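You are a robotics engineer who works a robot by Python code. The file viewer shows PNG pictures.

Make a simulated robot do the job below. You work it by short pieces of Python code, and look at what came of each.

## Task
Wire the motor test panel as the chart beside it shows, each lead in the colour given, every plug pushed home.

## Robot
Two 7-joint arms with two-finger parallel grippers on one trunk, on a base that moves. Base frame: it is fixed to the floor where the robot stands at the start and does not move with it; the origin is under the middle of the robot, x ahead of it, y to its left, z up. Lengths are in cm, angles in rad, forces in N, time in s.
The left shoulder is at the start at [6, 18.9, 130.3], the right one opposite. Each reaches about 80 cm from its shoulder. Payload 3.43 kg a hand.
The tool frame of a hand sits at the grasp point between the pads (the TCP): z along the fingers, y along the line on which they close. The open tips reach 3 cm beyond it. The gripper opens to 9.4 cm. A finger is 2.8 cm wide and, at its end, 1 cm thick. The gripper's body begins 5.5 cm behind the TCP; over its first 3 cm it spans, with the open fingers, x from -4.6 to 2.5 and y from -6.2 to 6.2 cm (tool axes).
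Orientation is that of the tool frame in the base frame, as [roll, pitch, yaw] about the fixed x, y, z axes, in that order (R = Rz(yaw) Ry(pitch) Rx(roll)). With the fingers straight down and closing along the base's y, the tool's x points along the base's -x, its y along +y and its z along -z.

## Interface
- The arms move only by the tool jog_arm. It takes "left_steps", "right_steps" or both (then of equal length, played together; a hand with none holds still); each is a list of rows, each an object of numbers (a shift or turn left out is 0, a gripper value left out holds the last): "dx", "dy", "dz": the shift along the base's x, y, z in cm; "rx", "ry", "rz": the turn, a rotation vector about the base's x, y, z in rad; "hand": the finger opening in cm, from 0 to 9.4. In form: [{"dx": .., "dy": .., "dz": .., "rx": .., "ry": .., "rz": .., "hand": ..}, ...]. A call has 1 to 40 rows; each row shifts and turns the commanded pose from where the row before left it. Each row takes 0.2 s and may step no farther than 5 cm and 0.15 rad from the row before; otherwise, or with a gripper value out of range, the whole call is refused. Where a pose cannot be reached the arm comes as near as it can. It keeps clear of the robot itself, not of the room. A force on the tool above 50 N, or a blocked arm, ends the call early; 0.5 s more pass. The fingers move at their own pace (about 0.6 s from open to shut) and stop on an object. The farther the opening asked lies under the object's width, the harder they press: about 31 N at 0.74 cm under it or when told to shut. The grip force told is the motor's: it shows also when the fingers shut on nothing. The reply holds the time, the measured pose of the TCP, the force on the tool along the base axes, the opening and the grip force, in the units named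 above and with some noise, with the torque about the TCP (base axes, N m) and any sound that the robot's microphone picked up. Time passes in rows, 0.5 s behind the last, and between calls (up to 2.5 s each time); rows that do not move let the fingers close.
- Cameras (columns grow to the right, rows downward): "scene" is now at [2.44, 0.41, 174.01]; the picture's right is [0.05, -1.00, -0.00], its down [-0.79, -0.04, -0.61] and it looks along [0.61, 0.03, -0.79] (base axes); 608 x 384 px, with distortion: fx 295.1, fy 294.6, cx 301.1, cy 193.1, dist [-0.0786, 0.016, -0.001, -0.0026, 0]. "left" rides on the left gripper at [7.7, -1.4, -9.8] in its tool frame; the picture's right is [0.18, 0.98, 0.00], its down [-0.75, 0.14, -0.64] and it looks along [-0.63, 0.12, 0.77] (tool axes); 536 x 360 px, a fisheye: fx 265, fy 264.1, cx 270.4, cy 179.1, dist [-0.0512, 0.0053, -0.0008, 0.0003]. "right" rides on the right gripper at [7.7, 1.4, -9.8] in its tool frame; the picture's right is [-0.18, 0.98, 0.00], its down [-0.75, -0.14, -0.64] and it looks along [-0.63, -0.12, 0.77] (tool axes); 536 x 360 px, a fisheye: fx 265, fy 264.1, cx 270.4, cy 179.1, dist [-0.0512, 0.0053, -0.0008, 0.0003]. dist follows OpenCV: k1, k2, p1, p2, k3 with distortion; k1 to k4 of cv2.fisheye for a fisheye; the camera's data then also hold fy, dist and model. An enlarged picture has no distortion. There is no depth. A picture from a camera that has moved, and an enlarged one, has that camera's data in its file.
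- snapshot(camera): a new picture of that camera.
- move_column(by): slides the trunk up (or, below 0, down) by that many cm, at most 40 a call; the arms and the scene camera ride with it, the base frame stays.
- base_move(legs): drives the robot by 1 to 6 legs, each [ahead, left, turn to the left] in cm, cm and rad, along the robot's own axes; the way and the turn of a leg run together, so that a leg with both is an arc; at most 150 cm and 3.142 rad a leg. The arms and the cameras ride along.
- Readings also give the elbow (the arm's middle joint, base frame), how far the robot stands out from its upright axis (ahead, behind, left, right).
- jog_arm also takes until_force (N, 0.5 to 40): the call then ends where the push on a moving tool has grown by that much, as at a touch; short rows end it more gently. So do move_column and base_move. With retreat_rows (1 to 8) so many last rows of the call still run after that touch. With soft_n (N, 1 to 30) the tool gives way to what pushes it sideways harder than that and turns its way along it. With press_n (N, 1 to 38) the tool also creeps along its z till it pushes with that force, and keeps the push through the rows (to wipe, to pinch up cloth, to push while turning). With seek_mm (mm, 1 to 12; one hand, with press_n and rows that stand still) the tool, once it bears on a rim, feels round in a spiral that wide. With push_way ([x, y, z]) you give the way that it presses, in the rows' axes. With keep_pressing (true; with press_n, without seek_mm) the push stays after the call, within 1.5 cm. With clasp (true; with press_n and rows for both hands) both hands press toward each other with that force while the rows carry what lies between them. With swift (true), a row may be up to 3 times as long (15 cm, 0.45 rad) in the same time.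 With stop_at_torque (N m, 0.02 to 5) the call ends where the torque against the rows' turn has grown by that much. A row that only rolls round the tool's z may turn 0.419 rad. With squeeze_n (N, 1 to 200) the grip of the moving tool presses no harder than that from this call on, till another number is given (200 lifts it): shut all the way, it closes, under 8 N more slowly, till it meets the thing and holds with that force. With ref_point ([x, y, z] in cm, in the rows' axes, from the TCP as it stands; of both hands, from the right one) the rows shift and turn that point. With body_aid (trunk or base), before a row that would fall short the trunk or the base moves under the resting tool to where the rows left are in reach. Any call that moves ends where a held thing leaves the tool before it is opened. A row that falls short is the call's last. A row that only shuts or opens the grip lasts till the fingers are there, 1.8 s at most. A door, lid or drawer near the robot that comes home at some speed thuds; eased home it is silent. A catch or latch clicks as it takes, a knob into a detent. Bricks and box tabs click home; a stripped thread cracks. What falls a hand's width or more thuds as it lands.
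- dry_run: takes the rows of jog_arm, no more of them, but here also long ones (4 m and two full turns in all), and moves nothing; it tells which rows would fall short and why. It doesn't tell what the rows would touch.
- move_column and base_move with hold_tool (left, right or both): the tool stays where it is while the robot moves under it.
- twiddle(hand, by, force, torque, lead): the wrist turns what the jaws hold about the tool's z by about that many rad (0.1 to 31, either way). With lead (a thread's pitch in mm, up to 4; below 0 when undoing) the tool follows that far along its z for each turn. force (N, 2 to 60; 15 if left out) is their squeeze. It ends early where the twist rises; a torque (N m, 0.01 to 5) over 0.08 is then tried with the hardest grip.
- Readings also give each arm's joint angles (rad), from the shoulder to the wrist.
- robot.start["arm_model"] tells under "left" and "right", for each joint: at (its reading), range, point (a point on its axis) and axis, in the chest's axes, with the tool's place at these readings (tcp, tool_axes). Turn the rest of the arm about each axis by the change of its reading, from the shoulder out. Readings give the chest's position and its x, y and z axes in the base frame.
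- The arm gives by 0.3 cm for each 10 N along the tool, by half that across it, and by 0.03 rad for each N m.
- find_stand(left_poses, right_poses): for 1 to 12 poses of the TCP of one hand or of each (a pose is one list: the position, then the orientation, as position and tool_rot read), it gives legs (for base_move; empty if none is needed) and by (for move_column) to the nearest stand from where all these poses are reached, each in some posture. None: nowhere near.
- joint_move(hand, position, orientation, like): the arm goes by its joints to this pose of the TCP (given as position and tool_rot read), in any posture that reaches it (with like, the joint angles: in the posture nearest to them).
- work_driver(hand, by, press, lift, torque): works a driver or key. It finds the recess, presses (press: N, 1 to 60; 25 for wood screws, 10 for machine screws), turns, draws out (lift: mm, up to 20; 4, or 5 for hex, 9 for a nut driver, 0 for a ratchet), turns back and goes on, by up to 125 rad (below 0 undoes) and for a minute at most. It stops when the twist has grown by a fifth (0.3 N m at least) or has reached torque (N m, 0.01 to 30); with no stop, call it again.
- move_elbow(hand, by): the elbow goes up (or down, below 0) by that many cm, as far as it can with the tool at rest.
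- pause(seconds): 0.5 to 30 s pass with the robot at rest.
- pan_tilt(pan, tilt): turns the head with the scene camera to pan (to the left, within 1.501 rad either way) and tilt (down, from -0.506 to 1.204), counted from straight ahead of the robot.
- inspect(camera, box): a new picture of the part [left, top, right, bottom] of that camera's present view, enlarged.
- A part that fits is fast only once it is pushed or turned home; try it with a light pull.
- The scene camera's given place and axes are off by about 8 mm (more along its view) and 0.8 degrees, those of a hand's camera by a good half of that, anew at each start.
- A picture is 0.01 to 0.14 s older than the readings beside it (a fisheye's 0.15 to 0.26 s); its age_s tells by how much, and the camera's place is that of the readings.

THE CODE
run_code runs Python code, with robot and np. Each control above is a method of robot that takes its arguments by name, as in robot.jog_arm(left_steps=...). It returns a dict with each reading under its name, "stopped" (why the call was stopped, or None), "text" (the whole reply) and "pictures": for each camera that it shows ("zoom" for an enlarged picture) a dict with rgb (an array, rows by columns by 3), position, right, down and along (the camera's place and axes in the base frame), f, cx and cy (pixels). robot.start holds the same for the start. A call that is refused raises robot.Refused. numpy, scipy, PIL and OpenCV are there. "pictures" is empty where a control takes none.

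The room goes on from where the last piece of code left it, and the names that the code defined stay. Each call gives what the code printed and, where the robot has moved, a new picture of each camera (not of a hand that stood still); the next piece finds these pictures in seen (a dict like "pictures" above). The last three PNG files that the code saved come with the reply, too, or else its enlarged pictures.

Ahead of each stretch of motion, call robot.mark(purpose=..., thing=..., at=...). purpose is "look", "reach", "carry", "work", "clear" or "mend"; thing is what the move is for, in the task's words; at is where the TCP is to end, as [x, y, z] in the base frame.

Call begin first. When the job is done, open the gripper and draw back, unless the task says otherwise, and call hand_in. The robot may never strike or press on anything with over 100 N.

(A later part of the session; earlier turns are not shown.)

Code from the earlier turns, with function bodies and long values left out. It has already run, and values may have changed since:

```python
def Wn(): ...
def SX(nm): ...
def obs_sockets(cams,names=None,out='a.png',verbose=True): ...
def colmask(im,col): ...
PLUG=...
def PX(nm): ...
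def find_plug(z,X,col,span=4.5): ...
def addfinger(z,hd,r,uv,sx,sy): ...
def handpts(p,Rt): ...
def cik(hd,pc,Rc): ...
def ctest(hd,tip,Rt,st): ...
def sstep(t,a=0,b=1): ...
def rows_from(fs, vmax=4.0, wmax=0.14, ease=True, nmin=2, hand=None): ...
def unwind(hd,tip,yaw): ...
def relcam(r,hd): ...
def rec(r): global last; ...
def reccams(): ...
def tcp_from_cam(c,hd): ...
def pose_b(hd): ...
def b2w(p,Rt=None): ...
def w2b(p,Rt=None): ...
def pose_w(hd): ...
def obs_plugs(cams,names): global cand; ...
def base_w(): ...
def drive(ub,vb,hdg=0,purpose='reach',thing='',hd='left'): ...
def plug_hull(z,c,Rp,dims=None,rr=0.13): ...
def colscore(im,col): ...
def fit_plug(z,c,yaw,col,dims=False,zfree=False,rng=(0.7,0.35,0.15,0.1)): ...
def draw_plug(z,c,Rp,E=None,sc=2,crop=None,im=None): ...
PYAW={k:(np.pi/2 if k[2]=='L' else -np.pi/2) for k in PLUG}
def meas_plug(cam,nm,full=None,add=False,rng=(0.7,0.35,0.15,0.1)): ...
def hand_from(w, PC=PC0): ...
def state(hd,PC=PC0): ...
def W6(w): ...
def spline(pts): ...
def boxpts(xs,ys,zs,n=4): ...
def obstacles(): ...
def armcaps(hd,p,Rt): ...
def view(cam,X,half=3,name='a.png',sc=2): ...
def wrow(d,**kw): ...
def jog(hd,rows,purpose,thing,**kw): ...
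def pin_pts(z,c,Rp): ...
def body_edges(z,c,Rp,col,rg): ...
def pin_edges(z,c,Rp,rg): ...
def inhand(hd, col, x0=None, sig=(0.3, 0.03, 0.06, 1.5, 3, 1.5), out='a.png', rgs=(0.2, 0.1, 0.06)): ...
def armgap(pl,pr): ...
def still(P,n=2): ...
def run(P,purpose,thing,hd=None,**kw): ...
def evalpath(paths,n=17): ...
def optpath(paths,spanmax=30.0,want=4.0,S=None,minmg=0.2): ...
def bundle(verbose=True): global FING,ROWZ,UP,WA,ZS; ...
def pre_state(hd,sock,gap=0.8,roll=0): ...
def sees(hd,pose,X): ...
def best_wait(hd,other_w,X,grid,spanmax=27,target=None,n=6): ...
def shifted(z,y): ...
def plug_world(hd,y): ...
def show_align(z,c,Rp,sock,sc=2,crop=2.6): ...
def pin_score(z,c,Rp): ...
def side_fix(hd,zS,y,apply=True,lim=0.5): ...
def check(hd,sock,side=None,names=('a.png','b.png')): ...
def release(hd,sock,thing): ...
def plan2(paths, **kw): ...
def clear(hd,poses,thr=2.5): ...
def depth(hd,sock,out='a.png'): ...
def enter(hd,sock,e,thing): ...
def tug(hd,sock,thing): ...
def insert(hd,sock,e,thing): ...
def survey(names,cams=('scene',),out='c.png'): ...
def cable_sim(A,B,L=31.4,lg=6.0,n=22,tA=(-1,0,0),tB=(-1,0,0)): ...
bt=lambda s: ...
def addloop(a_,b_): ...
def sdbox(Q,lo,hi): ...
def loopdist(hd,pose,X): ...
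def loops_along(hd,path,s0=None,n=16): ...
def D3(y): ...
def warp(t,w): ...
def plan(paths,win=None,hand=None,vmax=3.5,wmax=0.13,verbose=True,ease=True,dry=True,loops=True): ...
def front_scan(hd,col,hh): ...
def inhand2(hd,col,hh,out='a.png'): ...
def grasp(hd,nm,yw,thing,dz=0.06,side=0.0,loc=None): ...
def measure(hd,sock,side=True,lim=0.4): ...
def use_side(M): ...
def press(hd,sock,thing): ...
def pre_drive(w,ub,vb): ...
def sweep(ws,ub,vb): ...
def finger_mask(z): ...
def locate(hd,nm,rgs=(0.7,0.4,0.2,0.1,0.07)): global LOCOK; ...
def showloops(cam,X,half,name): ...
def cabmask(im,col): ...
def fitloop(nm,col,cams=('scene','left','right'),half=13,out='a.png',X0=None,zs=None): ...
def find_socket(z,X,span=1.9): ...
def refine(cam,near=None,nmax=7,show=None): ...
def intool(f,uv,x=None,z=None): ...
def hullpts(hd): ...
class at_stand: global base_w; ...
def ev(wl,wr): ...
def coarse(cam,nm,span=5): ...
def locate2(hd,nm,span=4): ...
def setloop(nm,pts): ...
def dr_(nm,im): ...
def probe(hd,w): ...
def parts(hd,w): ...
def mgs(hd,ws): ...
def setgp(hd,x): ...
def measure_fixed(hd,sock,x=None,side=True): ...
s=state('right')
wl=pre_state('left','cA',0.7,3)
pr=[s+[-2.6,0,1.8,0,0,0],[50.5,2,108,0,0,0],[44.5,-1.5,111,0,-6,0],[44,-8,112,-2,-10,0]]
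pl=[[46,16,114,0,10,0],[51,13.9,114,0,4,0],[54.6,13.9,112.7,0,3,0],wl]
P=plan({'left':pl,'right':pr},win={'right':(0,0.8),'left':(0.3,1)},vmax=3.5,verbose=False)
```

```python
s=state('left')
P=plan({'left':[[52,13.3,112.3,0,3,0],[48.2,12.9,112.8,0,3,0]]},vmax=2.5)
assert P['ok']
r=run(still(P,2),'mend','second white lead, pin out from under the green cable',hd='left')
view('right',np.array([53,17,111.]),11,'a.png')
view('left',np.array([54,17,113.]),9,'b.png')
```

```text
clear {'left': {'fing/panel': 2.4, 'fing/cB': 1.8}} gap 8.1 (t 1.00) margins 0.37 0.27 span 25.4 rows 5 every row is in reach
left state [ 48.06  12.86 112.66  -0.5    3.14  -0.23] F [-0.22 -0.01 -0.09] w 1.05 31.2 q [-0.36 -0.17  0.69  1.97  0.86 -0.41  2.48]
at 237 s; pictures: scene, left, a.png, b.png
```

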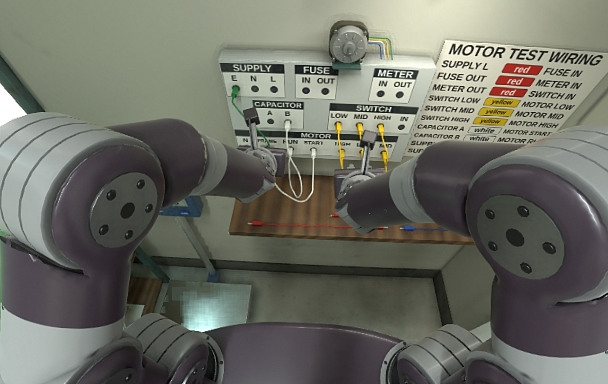

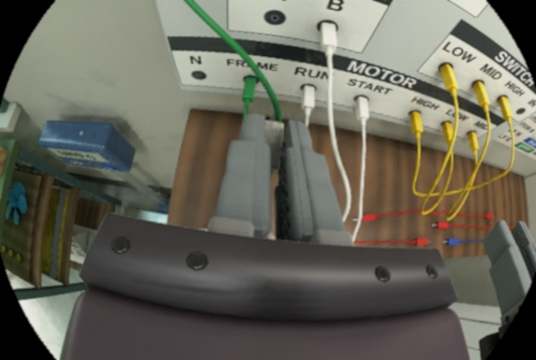

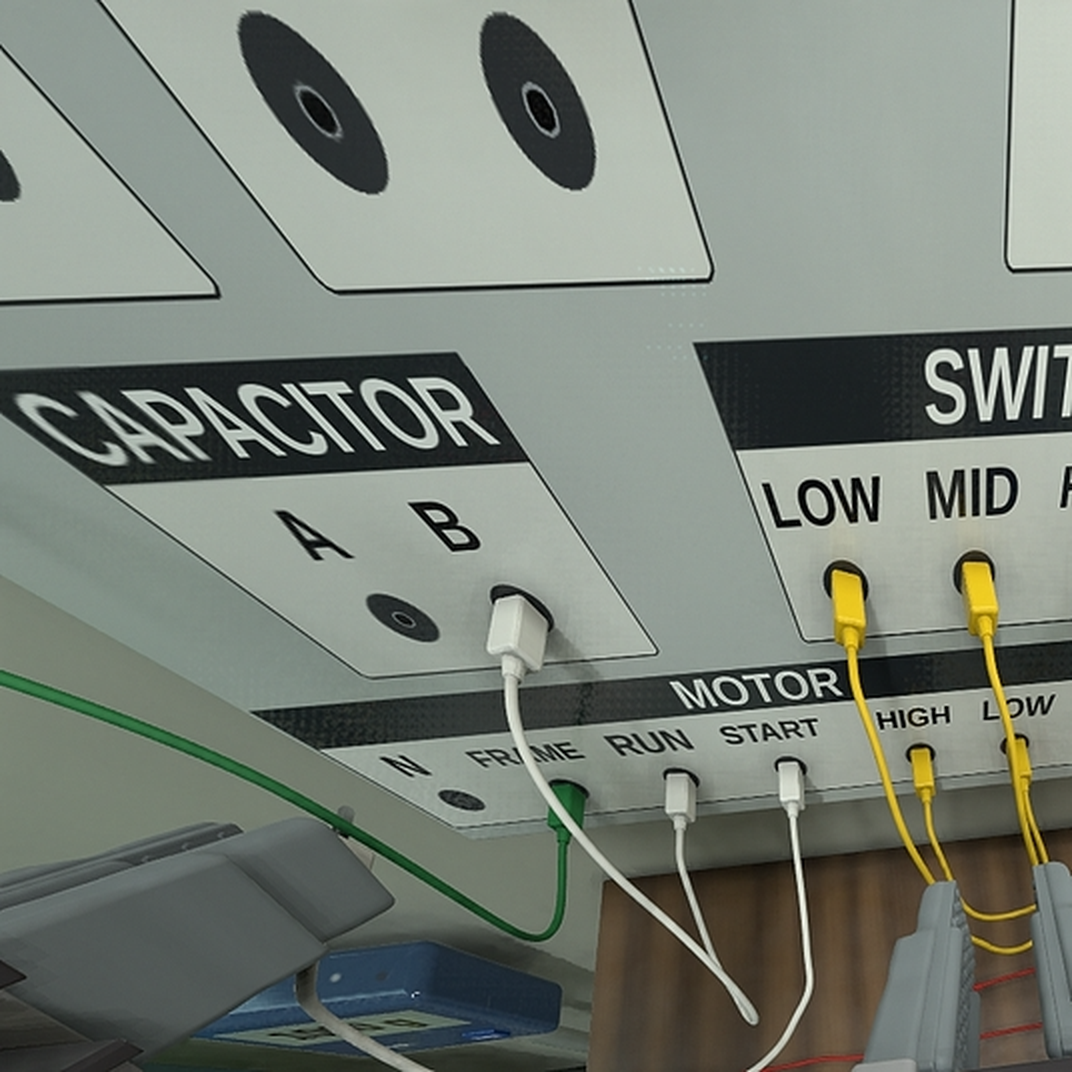

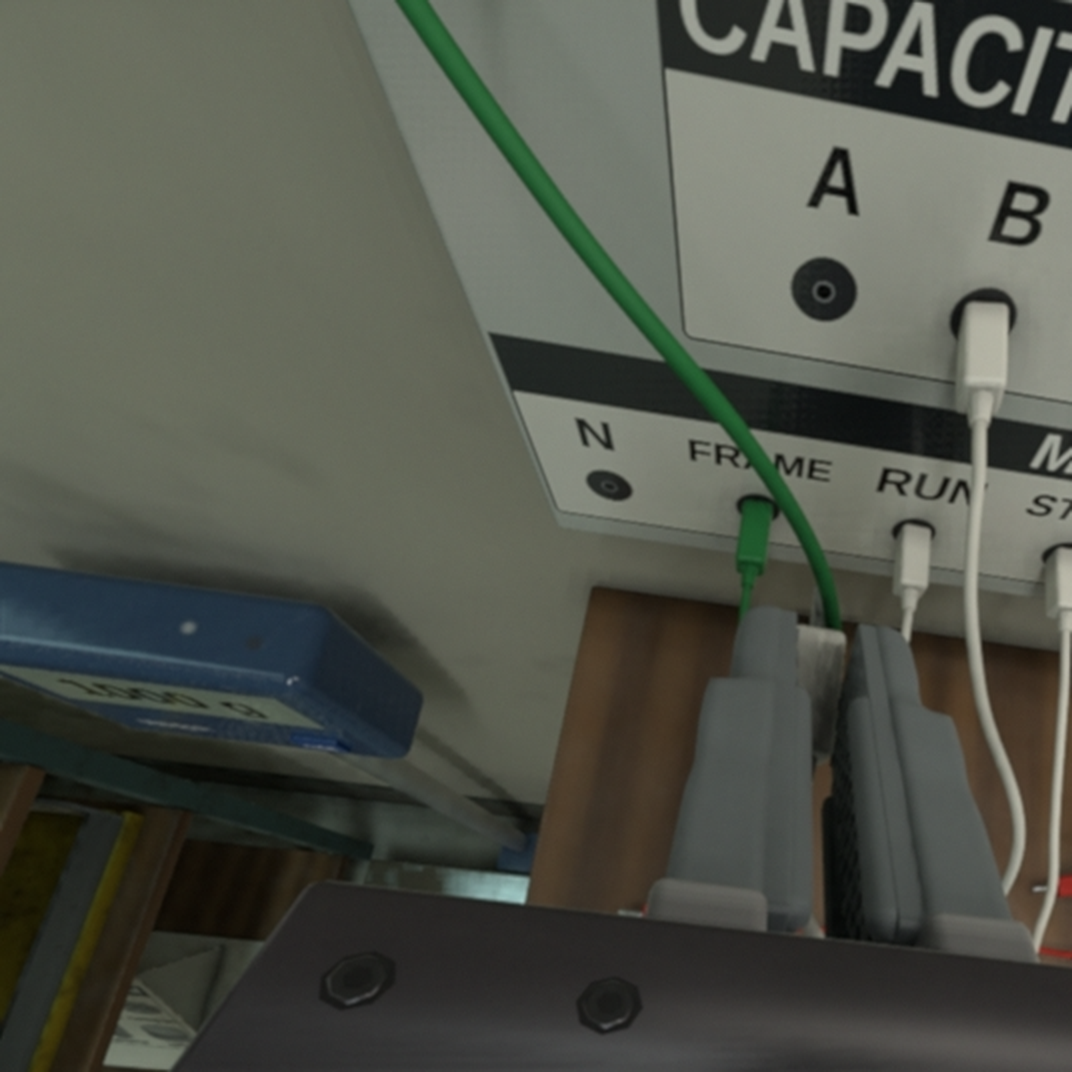

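```python
P=plan({'left':[[45,12.7,112.6,0,3,0]]},vmax=2.0)
assert P['ok']
r=run(still(P,2),'mend','second white lead, pin out from under the green cable',hd='left')
view('right',np.array([53,17,111.]),11,'a.png')
view('left',np.array([52,17,113.]),9,'b.png')
```

```text
clear {'left': {}} gap 7.3 (t 1.00) margins 0.27 0.27 span 21.2 rows 3 every row is in reach
left state [ 45.04  12.7  112.6    0.05   3.05   0.31] F [ 0.05 -0.27  0.05] w 1.05 31.7 q [-0.41 -0.25  0.71  2.07  0.91 -0.47  2.49]
at 238 s; pictures: scene, left, a.png, b.png
```

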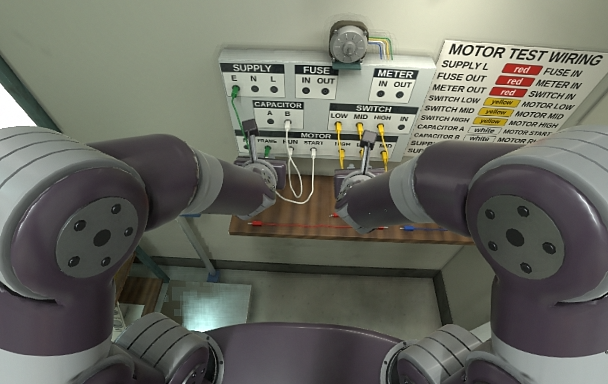

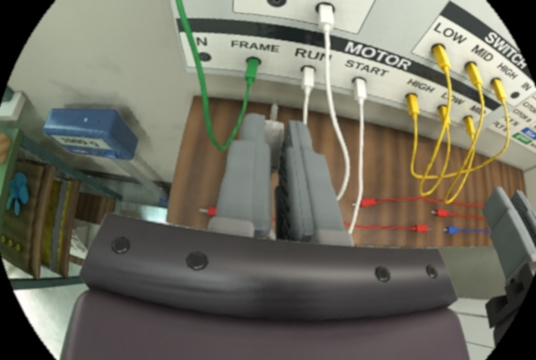

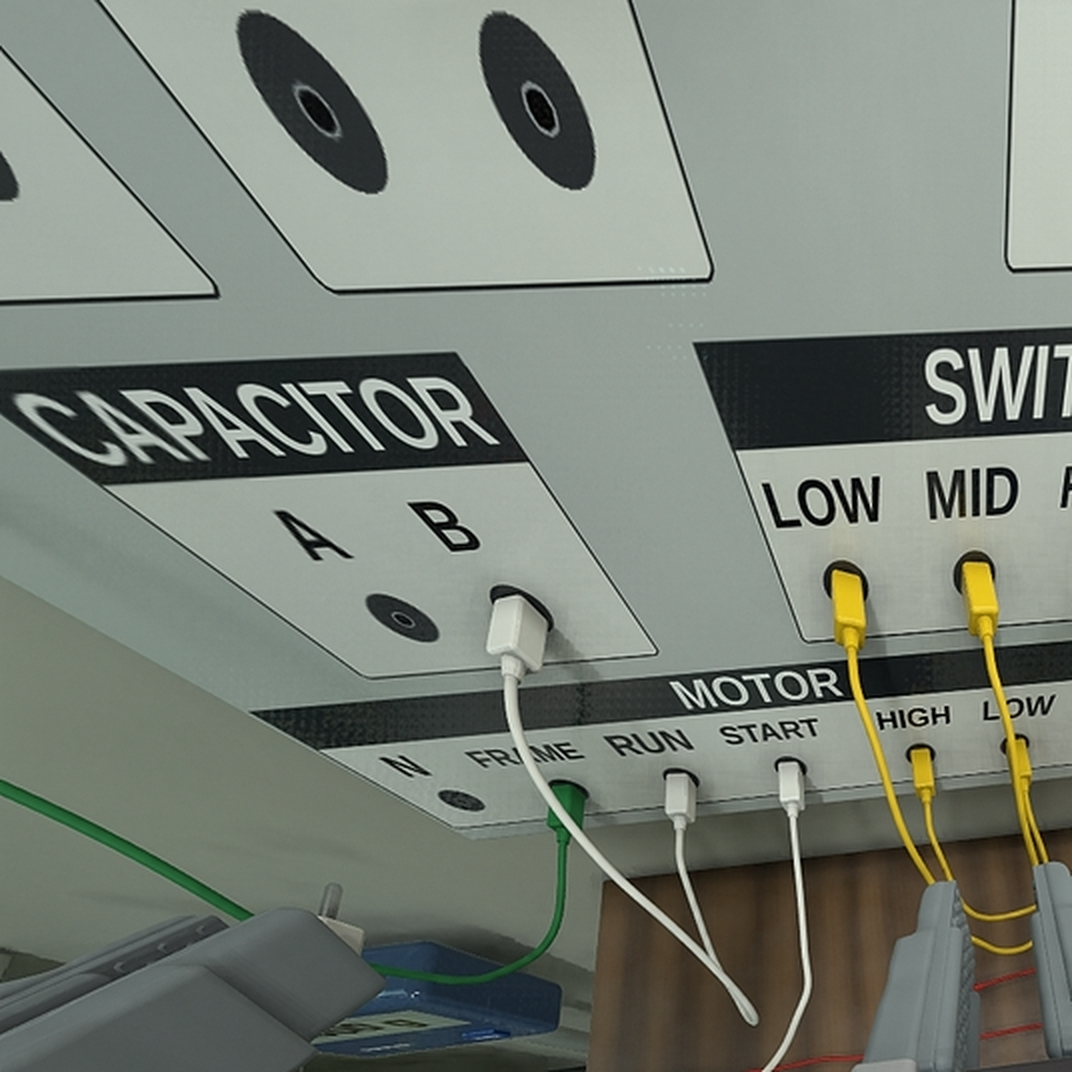

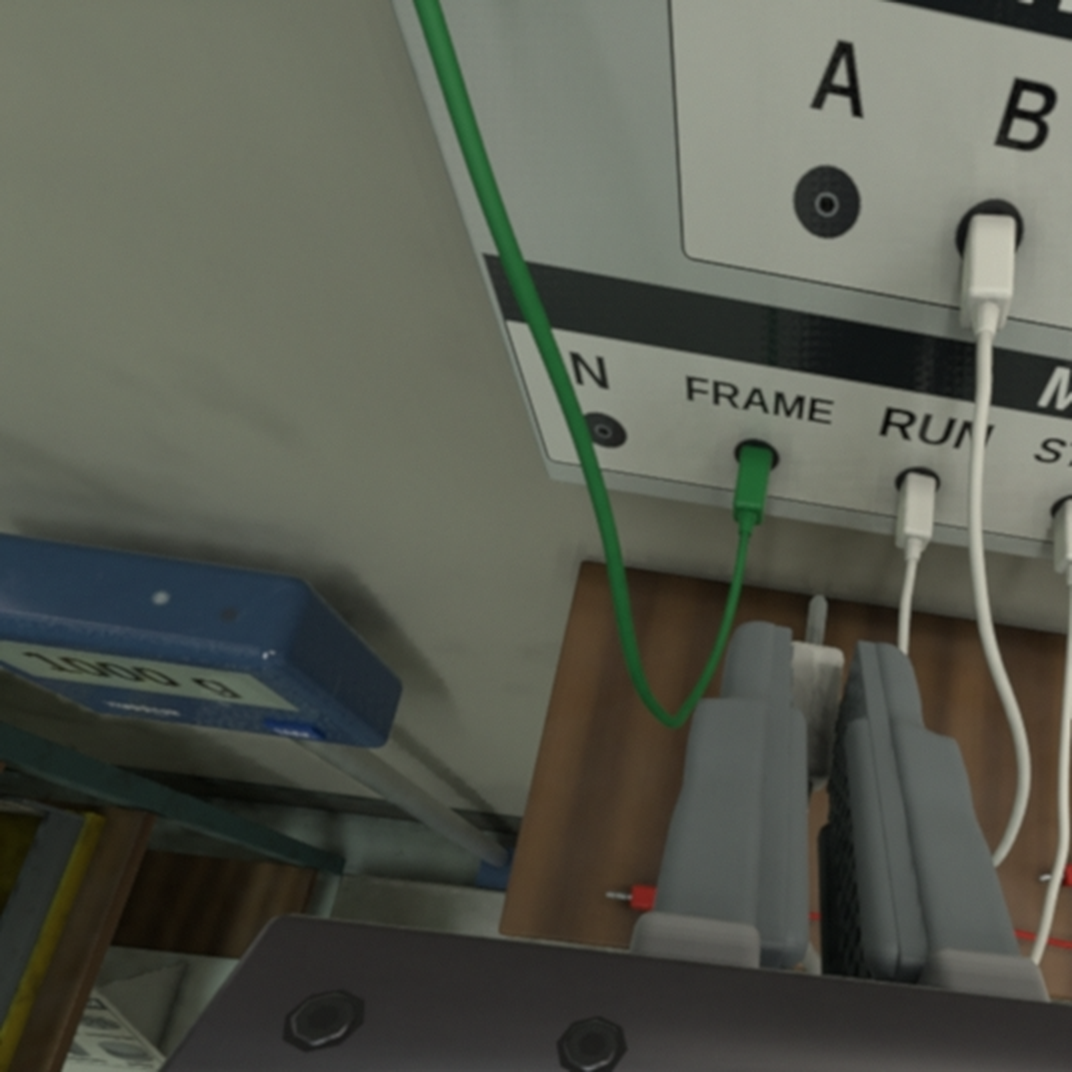

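```python
fitloop('pE-mFRAME','g',cams=('left','right'),out='b.png')
wl=pre_state('left','cA',0.7,3)
P=plan({'left':[[51,12.9,113.2,0,3,0],[54.8,13.6,112.6,0,3,0],wl]},vmax=3)
```

```text
pE-mFRAME [[56.7, 21.4, 121.7], [53.8, 20.5, 121.2], [51.6, 19.1, 119.4], [50.2, 18.2, 116.7], [49.0, 17.6, 113.8], [48.1, 17.3, 110.8], [47.6, 17.0, 107.6], [48.3, 16.2, 104.7], [50.8, 15.3, 103.0], [54.0, 15.3, 102.5]]
clear {'left': {'fing/cB': 1.9}} gap 7.2 (t 0.00) margins 0.27 0.27 span 25.3 rows 6 every row is in reach
  loop left pE-mFRAME . . . . . . . . . . . . . . . b0.4
at 238 s; pictures: scene, b.png
```

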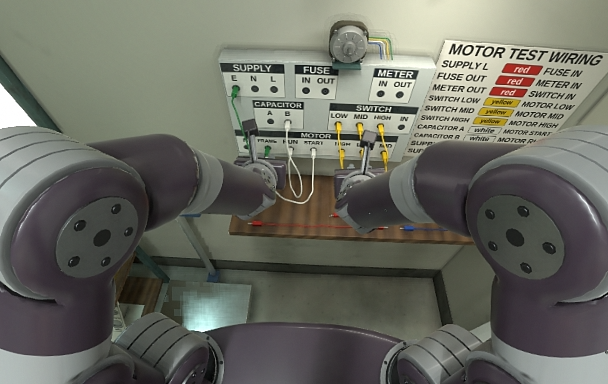

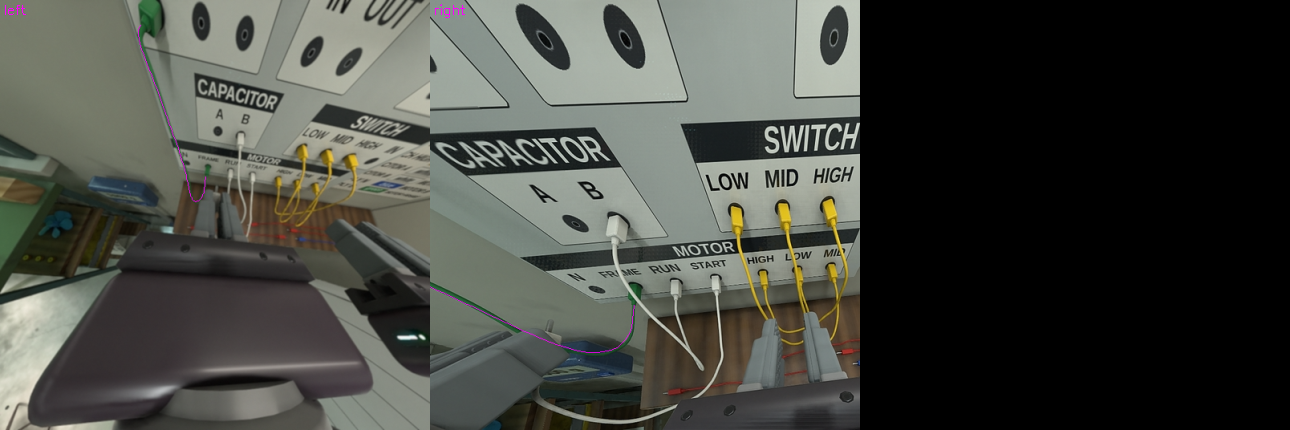

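```python
assert P['ok']
r=run(still(P,2),'carry','second white lead to CAPACITOR A',hd='left')
M=measure_fixed('left','cA')
```

```text
left state [ 56.92  13.6  112.21   0.09   2.62  -0.32] F [ 0.1   0.09 -0.23] w 1.05 31.2 q [-0.25  0.11  0.62  1.68  0.84 -0.3   2.43]
left refined ['cA', 'cB', 'mN', 'fIN', 'fOUT'] [ 0.11  0.44 -0.12] rms 0.011
right refined ['cA', 'cB', 'mN', 'mFRAME', 'mRUN', 'mSTART'] [ 0.03 -0.01 -0.09] rms 0.007
tip-socket [-0.45  0.15  0.08]
at 240 s; pictures: scene, left, a.png
```

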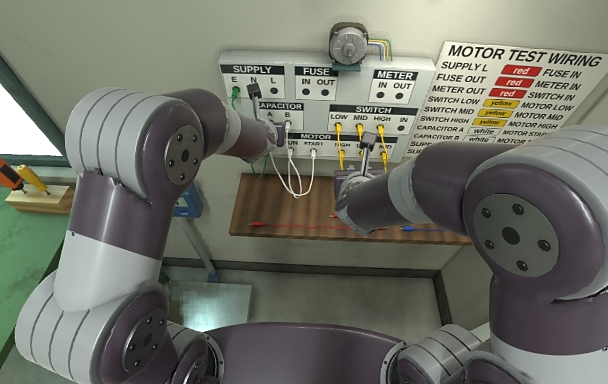

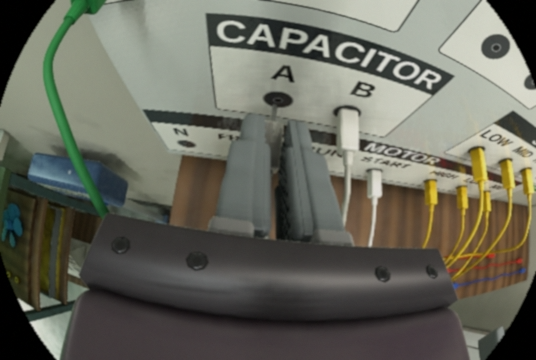

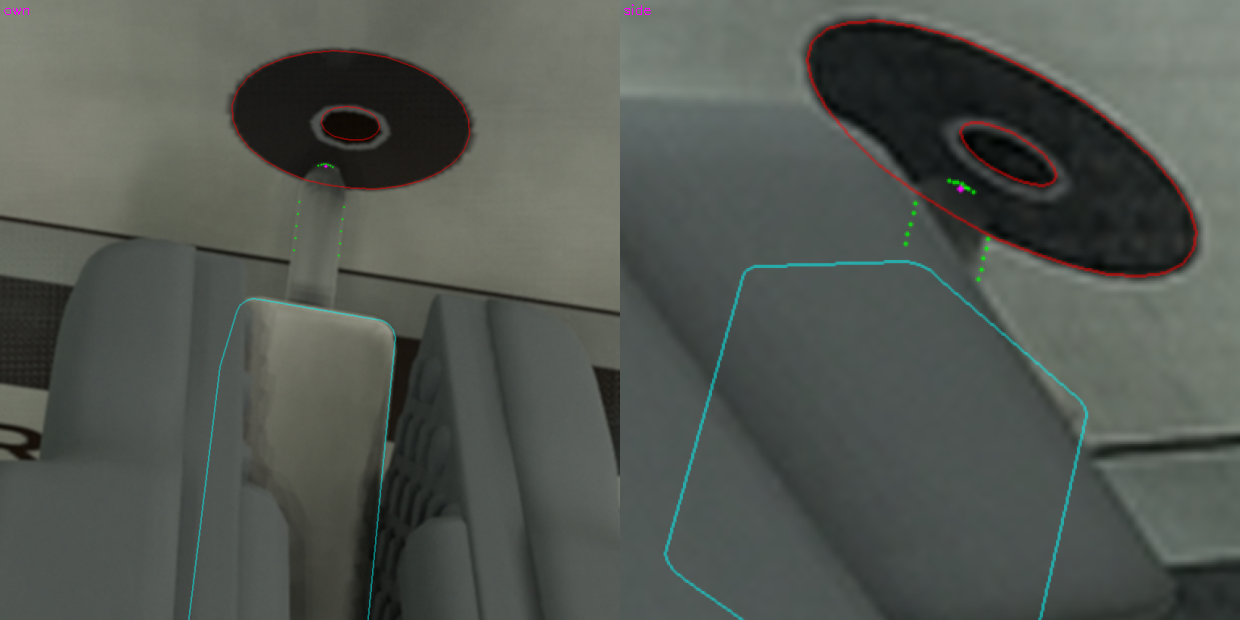

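```python
ok=insert('left','cA',M['e']-[0,0,0.02],'white plug in CAPACITOR A')
```

```text
left state [ 58.09  13.65 111.92  -0.09   2.61  -0.45] F [-2.08 -2.47 -0.3 ] w 1.05 31.4 q [-0.24  0.15  0.6   1.64  0.85 -0.29  2.41]
left refined ['cA', 'cB', 'mN', 'fIN', 'mSTART'] [-0.08  0.25  0.07] rms 0.010
tip-socket [ 0.53  0.   -0.02]
left state [ 58.86  13.71 112.14  -0.2    2.53  -0.67] F [-6.89 -1.4   0.2 ] w 1.05 30.8 q [-0.24  0.2   0.57  1.62  0.89 -0.27  2.37]
STOPPED stopped in row 11 (left hand): the force on the tool changed by as much as was asked; the commanded pose now lies on the row's line, as far along as the tool got
['heard: snap', "stopped in row 11 (left hand): the force on the tool changed by as much as was asked; the commanded pose now lies on the row's line, as far along as the tool got"]
left state [ 58.86  13.66 112.05  -0.3    2.44  -0.61] F [ 1.12 -3.36 -1.8 ] w 1.05 30.8 q [-0.23  0.18  0.59  1.62  0.87 -0.27  2.39]
left refined ['cB', 'mN', 'fIN', 'mSTART', 'sLOW'] [ 0.05  0.19 -0.07] rms 0.009
tip-socket [ 1.43 -0.03 -0.04]
HOME
at 246 s; pictures: scene, left, a.png
```

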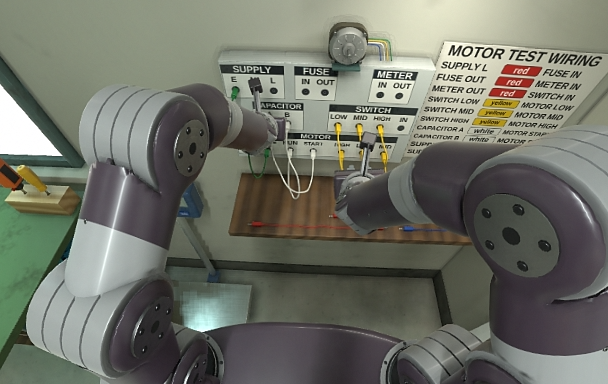

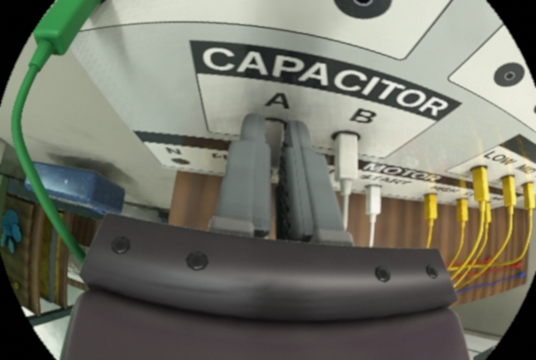

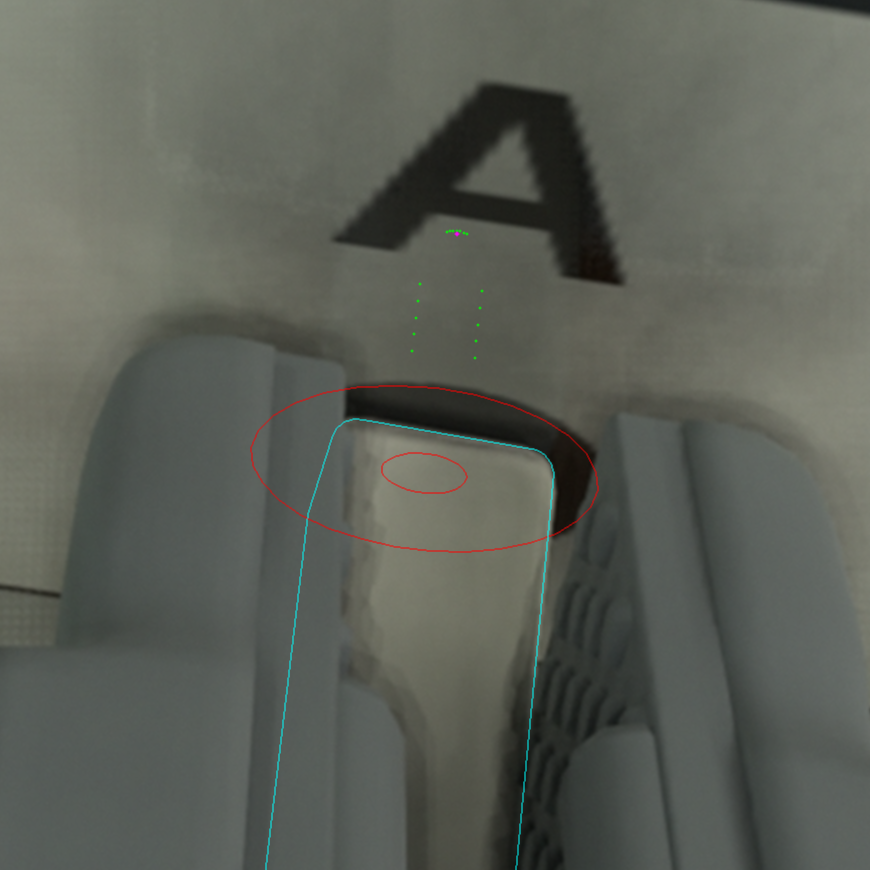

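```python
setloop('cA-mSTART',np.array([[56.7,13.84,112.1],[53.8,13.7,111],[51.2,13.2,109.1],[48.8,12.2,106.9],[46.8,10.6,104.6],[45.6,8.3,102.6],[45.9,5.4,101.2],[48.2,3.4,100.8],[51.2,2.6,101.2],[54.1,2.3,102],[56.7,2.3,102.45]]))
showloops('scene',np.array([51,8,104.]),13,'a.png'); showloops('right',np.array([51,8,104.]),11,'b.png')
survey(['r1L'])
JUST={'left':'cA'}
s=state('left'); c=PX('r1L'); dr=D3(PYAW['r1L'])
pl=[s+[-2.6,0,1.8,0,0,0],[50,13.2,117,0,5,0],[42,14,114,8,8,0],[39.5,20,103,38,6,0],[41.5,20,92,68,0,0],[*(c-1.0*dr+[-0.3,0,1.9]),79]]
pr=[[43,-16,111,-5,-10,0],[42.5,-21,105,-14,-8,0]]
P=plan({'left':pl,'right':pr},win={'right':(0.15,0.8)},vmax=4)
```

```text
scene r1L [44.67 18.05] [0.05 0.42] 91.4 0.001 
clear {'left': {'fing/panel': 0.5, 'fing/cB': 0.6}, 'right': {}} gap 9.7 (t 1.00) margins 0.27 0.17 span 39.5 rows 15 every row is in reach
  loop left pE-mFRAME b-0.7 . . . . . . . . . . . . . . .
  loop left cB-mRUN . . . . . . . . . . . . . . . b0.1
at 246 s; pictures: scene, a.png, b.png, c.png
```

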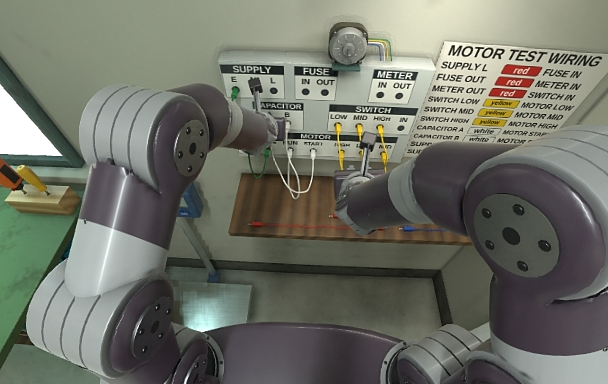

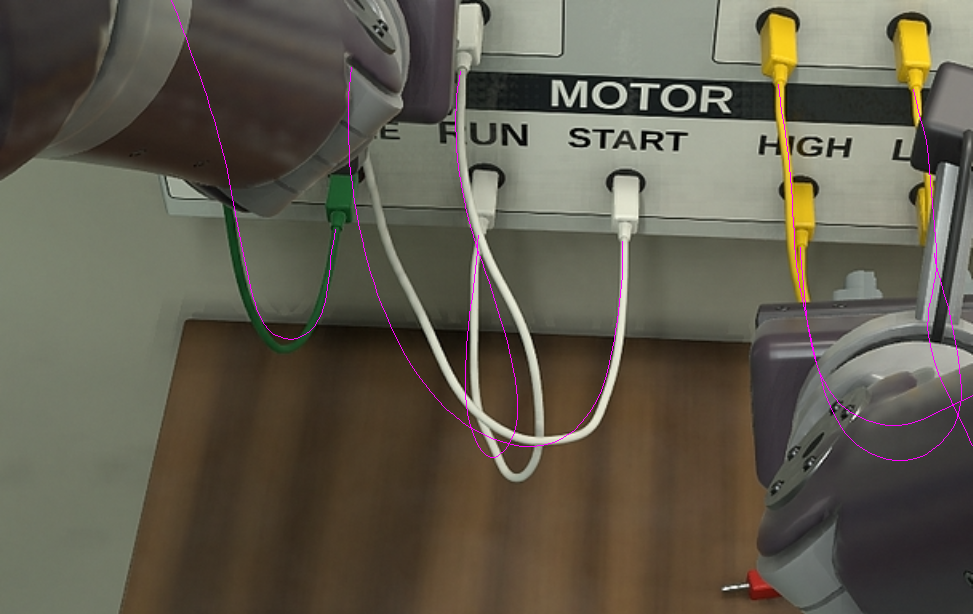

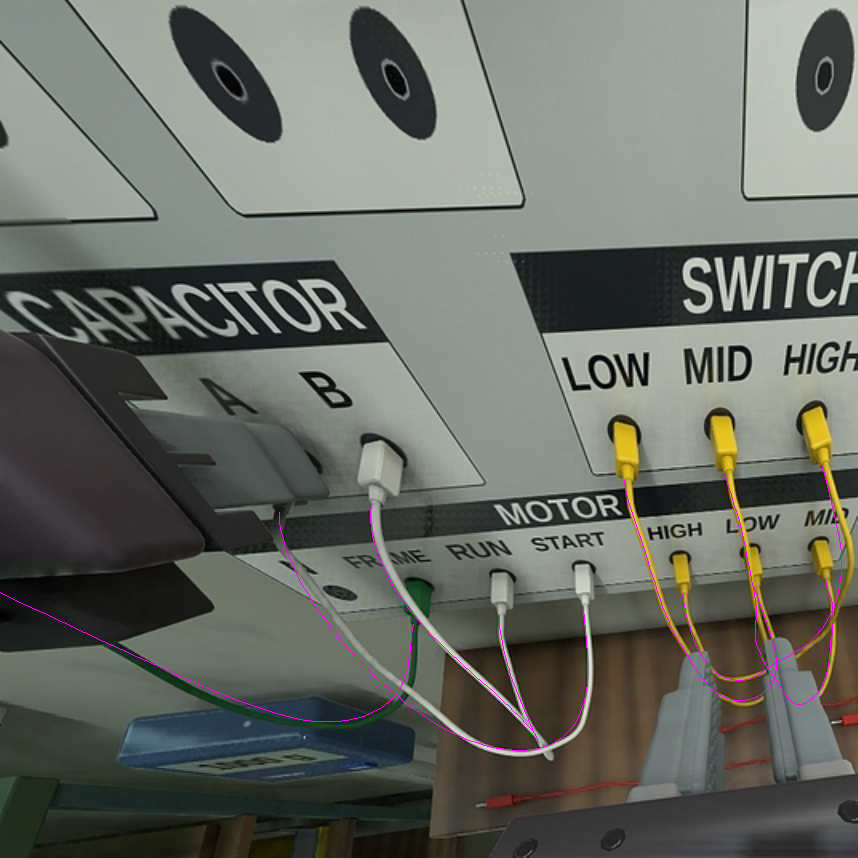

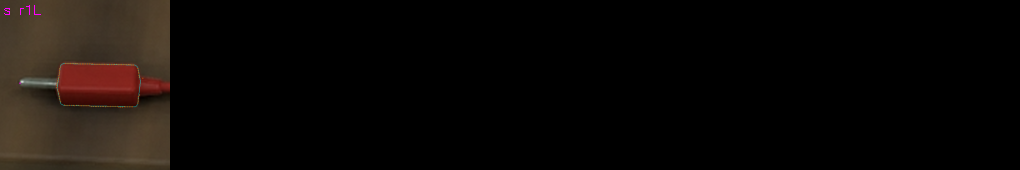

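```python
release('left','cA','white plug in CAPACITOR A')
P=plan({'left':pl,'right':pr},win={'right':(0.15,0.8)},vmax=4,verbose=False)
r=run(still(P,2),'reach','first red lead, left plug',hd='left'); JUST={}
loc=locate('left','r1L')
survey(['r1R'])
showloops('scene',np.array([51,8,106.]),16,'a.png')
```

```text
left state [ 58.82  13.69 112.03   0.23   2.71  -0.78] F [ 0.57 -0.8  -0.54] w 2.19 0.1 q [-0.24  0.19  0.57  1.63  0.9  -0.28  2.36]
left state [44.26 17.21 88.59 78.65 -0.21  0.4 ] F [ 0.27 -0.1   0.23] w 2.19 0.0 q [-0.56  0.96  0.52  1.23  2.15 -1.17  2.7 ]
right state [ 42.48 -21.05 104.92 -13.91  -7.9   -0.04] F [ 0.07  0.03 -0.03] w 2.19 0.0 q [-0.07 -0.23  0.95  2.12  0.54 -0.69  2.78]
r1L [44.75 18.11 86.52] moved [0.08 0.05] 91.8 0.015 108
scene r1R [ 45.34 -18.19] [ 0.04 -0.02] -88.9 0.013 BAD
at 251 s; pictures: scene, right, left, b.png, c.png, a.png
```

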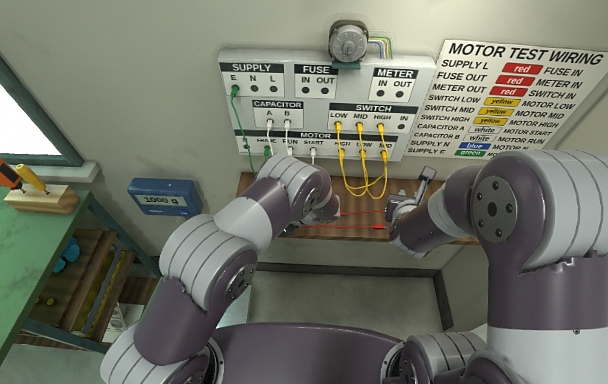

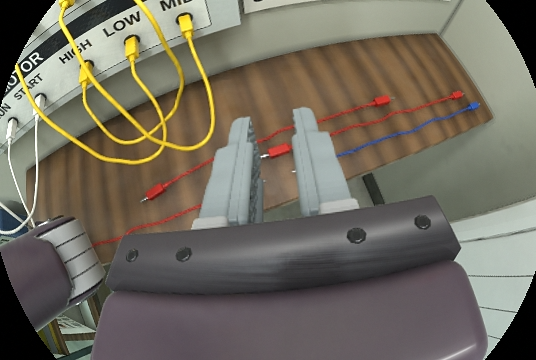

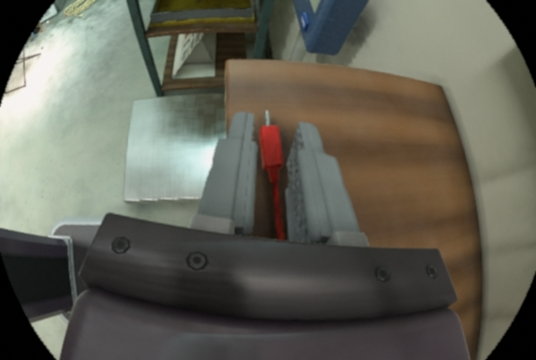

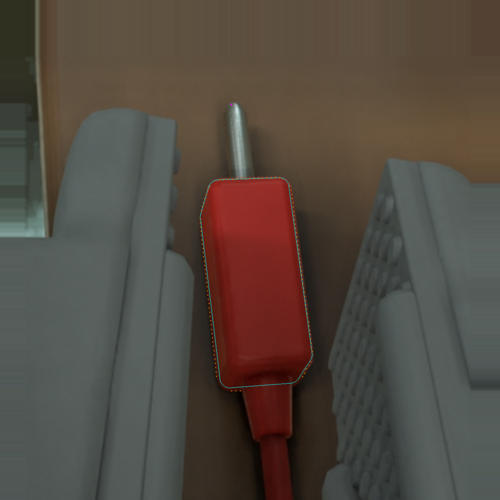

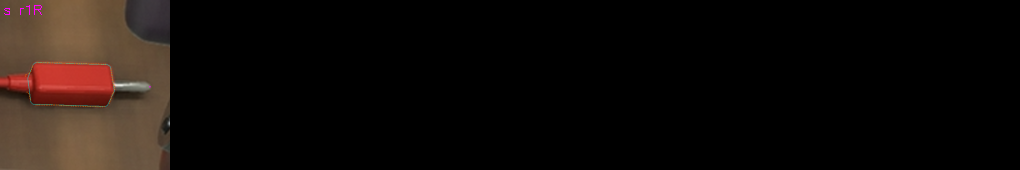

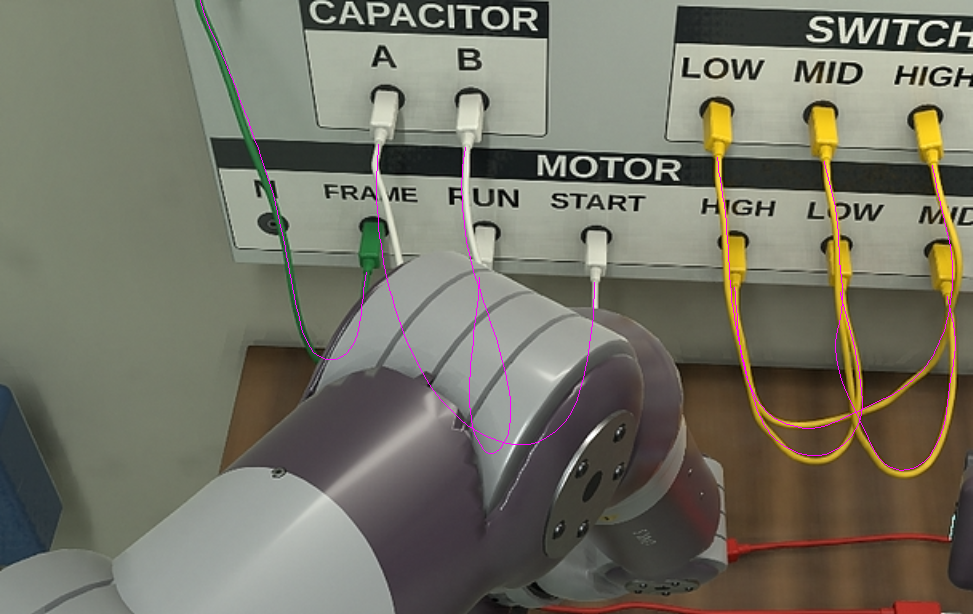

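```python
g=grasp('left','r1L',80,'first red lead, left plug',dz=0.06,loc=loc)
PLUG['r1R']=(45.34,-18.19)
for yr in (-72,-80):
  for wl in ([40.5,13,90.7,22],[42,13,90.7,22],[42,13.3,90.7,15,5],[43.5,13.3,90.7,15,5]):
    print(yr,wl,end=' '); ev(wl,[45.34,-18.19,86.5,yr])
```

```text
clear {'left': {}} gap 9.7 (t 0.00) margins 0.48 0.17 span 40.8 rows 4 every row
  loop left cB-mRUN b0.0 b0.1 b0.1 b0.2 b0.2 b0.3 b0.3 b0.4 b0.5 . . . . . . .
left state [44.75 17.99 86.63 79.92  0.4   0.11] F [0.33 0.15 0.14] w 2.19 0.1 q [-0.54  1.03  0.51  1.17  2.15 -1.16  2.69]
left state [44.73 18.01 86.56 80.05  0.43  0.1 ] F [-0.12  0.1  -0.06] w 1.08 30.8 q [-0.54  1.03  0.51  1.16  2.15 -1.17  2.69]
left in hand [ 0.03 -0.   -0.08  0.57 -0.03  1.27] tip off [ 0.03  0.06 -0.08]
-72 [40.5, 13, 90.7, 22] [2.46 0.09 0.41] {} {}
-72 [42, 13, 90.7, 22] [1.79 0.11 0.41] {} {}
-72 [42, 13.3, 90.7, 15, 5] [2.37 0.14 0.41] {} {}
-72 [43.5, 13.3, 90.7, 15, 5] [1.82 0.17 0.41] {} {}
-80 [40.5, 13, 90.7, 22] [3.49 0.09 0.46] {} {}
-80 [42, 13, 90.7, 22] [2.71 0.11 0.46] {} {}
-80 [42, 13.3, 90.7, 15, 5] [3.23 0.14 0.46] {} {}
-80 [43.5, 13.3, 90.7, 15, 5] [2.47 0.17 0.46] {} {}
at 254 s; pictures: scene, left, a.png
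```

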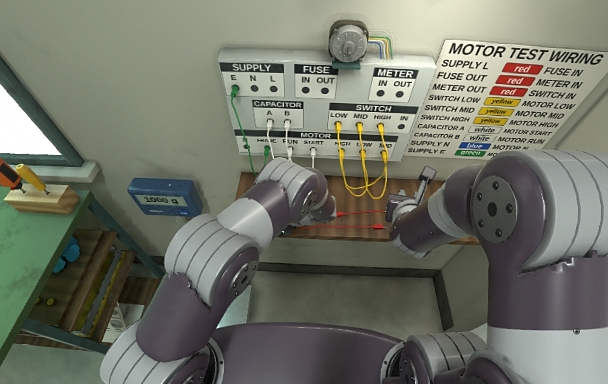

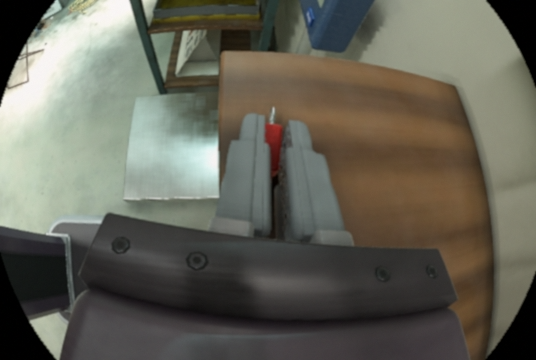

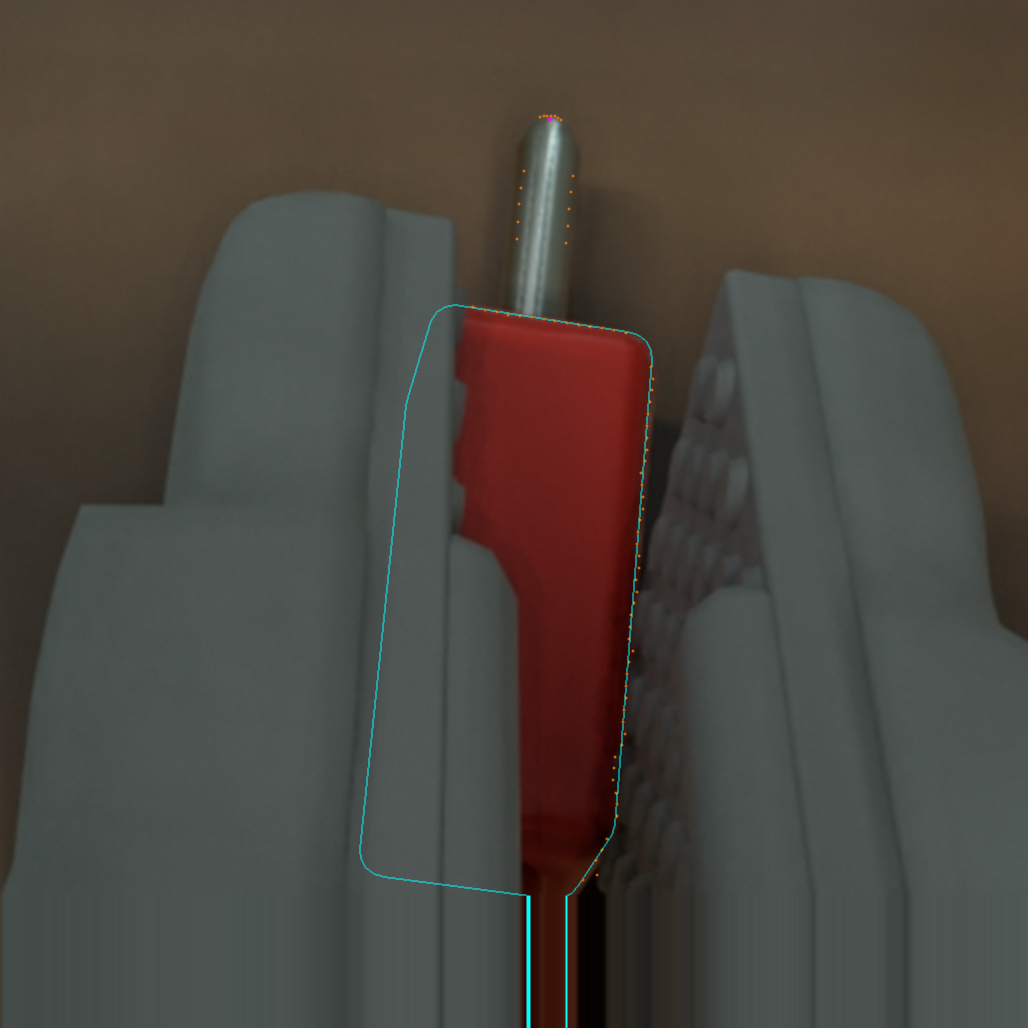

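```python
c=state('left')[:3]; cR=PX('r1R'); dr=D3(PYAW['r1R'])
pl=[[*(c+[-0.2,-0.6,2.3]),72],[43.6,15,91,46,2],[42.6,13.2,90.7,18,4]]
pr=[[42.5,-21.5,95,-42,-3,0],[44.3,-19.3,89.8,-70,0,0],[*(cR-0.3*dr+[0,0,2.0]),-79]]
P=plan({'left':pl,'right':pr},win={'left':(0,.7),'right':(.15,1)},vmax=3.5)
```

```text
clear {'left': {}, 'right': {}} gap 1.9 (t 0.50) margins 0.17 0.17 span 40.8 rows 13 every row is in reach
  loop right sLOW-mLOW . . . . . . . . . . . . . . . b-0.1
at 254 s; pictures: scene
```

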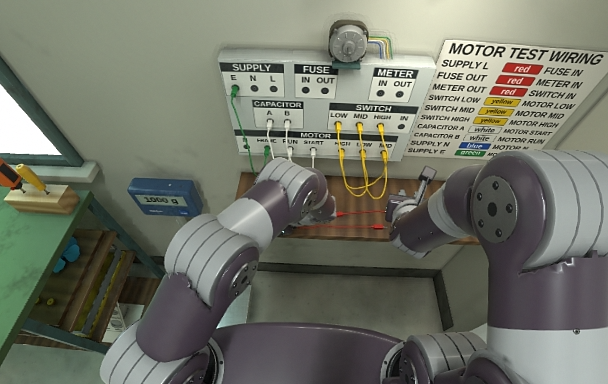

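```python
P=plan({'left':pl,'right':pr},win={'left':(0,.62),'right':(.22,1)},vmax=3.5,wmax=0.14)
assert P['ok']
r=run(still(P,2),'reach','first red lead, right plug',hd='right')
loc=locate2('right','r1R')
```

```text
clear {'left': {}, 'right': {}} gap 2.8 (t 0.90) margins 0.17 0.17 span 40.8 rows 14 every row is in reach
  loop right sLOW-mLOW . . . . . . . . . . . . . . . b-0.1
left state [42.68 13.12 90.63 18.26  3.82 -0.25] F [ 0.02 -0.05 -0.12] w 1.08 31.2 q [-0.62  0.35  1.1   1.65  1.01 -0.94  3.02]
right state [ 45.28 -17.82  88.47 -79.06  -0.41  -0.01] F [0.08 0.03 0.11] w 2.19 0.1 q [-0.41  0.84  0.68  1.22  2.03 -1.1   2.7 ]
coarse r1R [ 45.24 -18.24] -75 3.07
r1R [ 45.18 -18.07  86.52] moved [-0.06  0.17] -72.8 0.012 82
at 258 s; pictures: scene, right, left, b.png
```

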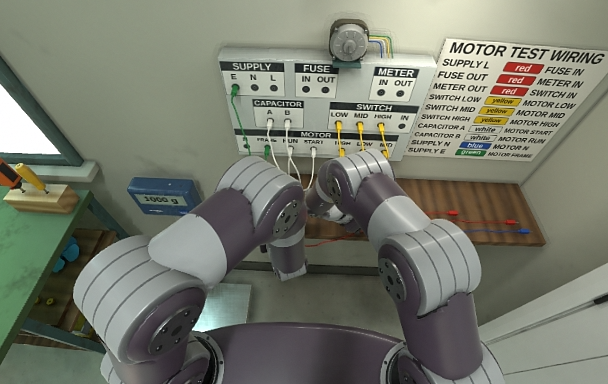

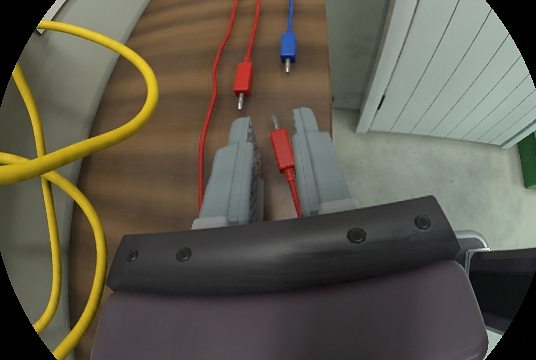

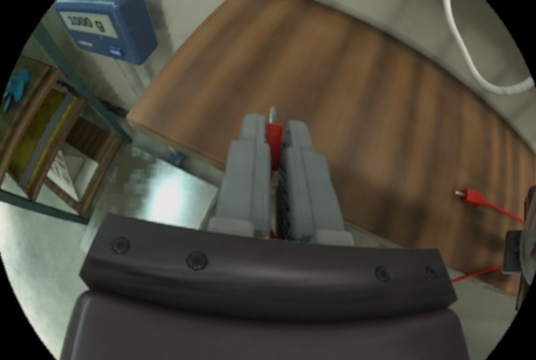

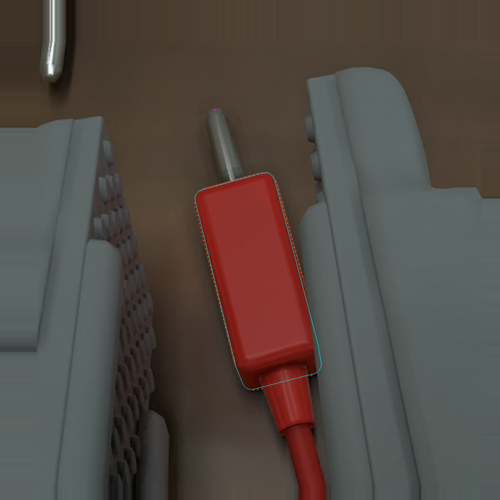

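```python
g=grasp('right','r1R',-78,'first red lead, right plug',dz=-0.05,loc=loc)
for hd,sock in (('left','pL'),('right','fIN')):
    for ro in (-20,-10,0,10,20): probe(hd,pre_state(hd,sock,-1.4,ro))
```

```text
clear {'right': {}} gap 1.9 (t 1.00) margins 0.16 0.44 span 28.7 rows 3 every row
  loop right sLOW-mLOW b0.0 b0.1 b0.3 b0.4 . . . . . . . . . . . .
right state [ 45.13 -17.87  86.45 -78.3    0.44   0.22] F [ 0.01  0.05 -0.4 ] w 2.19 0.0 q [-0.41  0.89  0.69  1.19  2.   -1.08  2.74]
right state [ 45.07 -17.85  86.52 -77.66   0.25   0.31] F [0.03 0.07 0.17] w 1.08 31.3 q [-0.41  0.88  0.7   1.2   1.99 -1.08  2.75]
right in hand [ 0.   -0.01  0.04 -1.1   0.83 -1.14] tip off [ 0.   -0.06  0.08]
left [ 59.   12.3 121.8  -0.8 -20.    0.3] mg -0.06 {'fing/panel': 0.4} {}
left [ 59.   12.3 121.8  -0.9 -10.    0.2] mg 0.52 {'fing/panel': 0.4} {}
left [ 59.   12.3 121.8  -0.9   0.    0. ] mg 0.52 {'fing/panel': 0.4} {}
left [ 59.   12.3 121.8  -0.9  10.   -0.1] mg 0.56 {'fing/panel': 0.4} {}
left [ 59.   12.3 121.8  -0.8  20.   -0.3] mg 0.56 {'fing/panel': 0.4} {}
right [ 59.    4.8 121.7   0.5 -20.   -0.8] mg 0.71 {'fing/panel': 0.3} {}
right [ 59.    4.8 121.7   0.7 -10.   -0.7] mg 0.66 {'fing/panel': 0.3} {}
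right [ 59.    4.8 121.7   0.8   0.   -0.6] mg 0.65 {'fing/panel': 0.3} {}
right [ 59.    4.8 121.7   0.9  10.   -0.4] mg 0.58 {'fing/panel': 0.3} {}
right [ 59.    4.9 121.7   0.9  20.   -0.3] mg 0.58 {'cam/shaft': 1.1, 'fing/panel': 0.3} {}
at 260 s; pictures: scene, right, a.png
```

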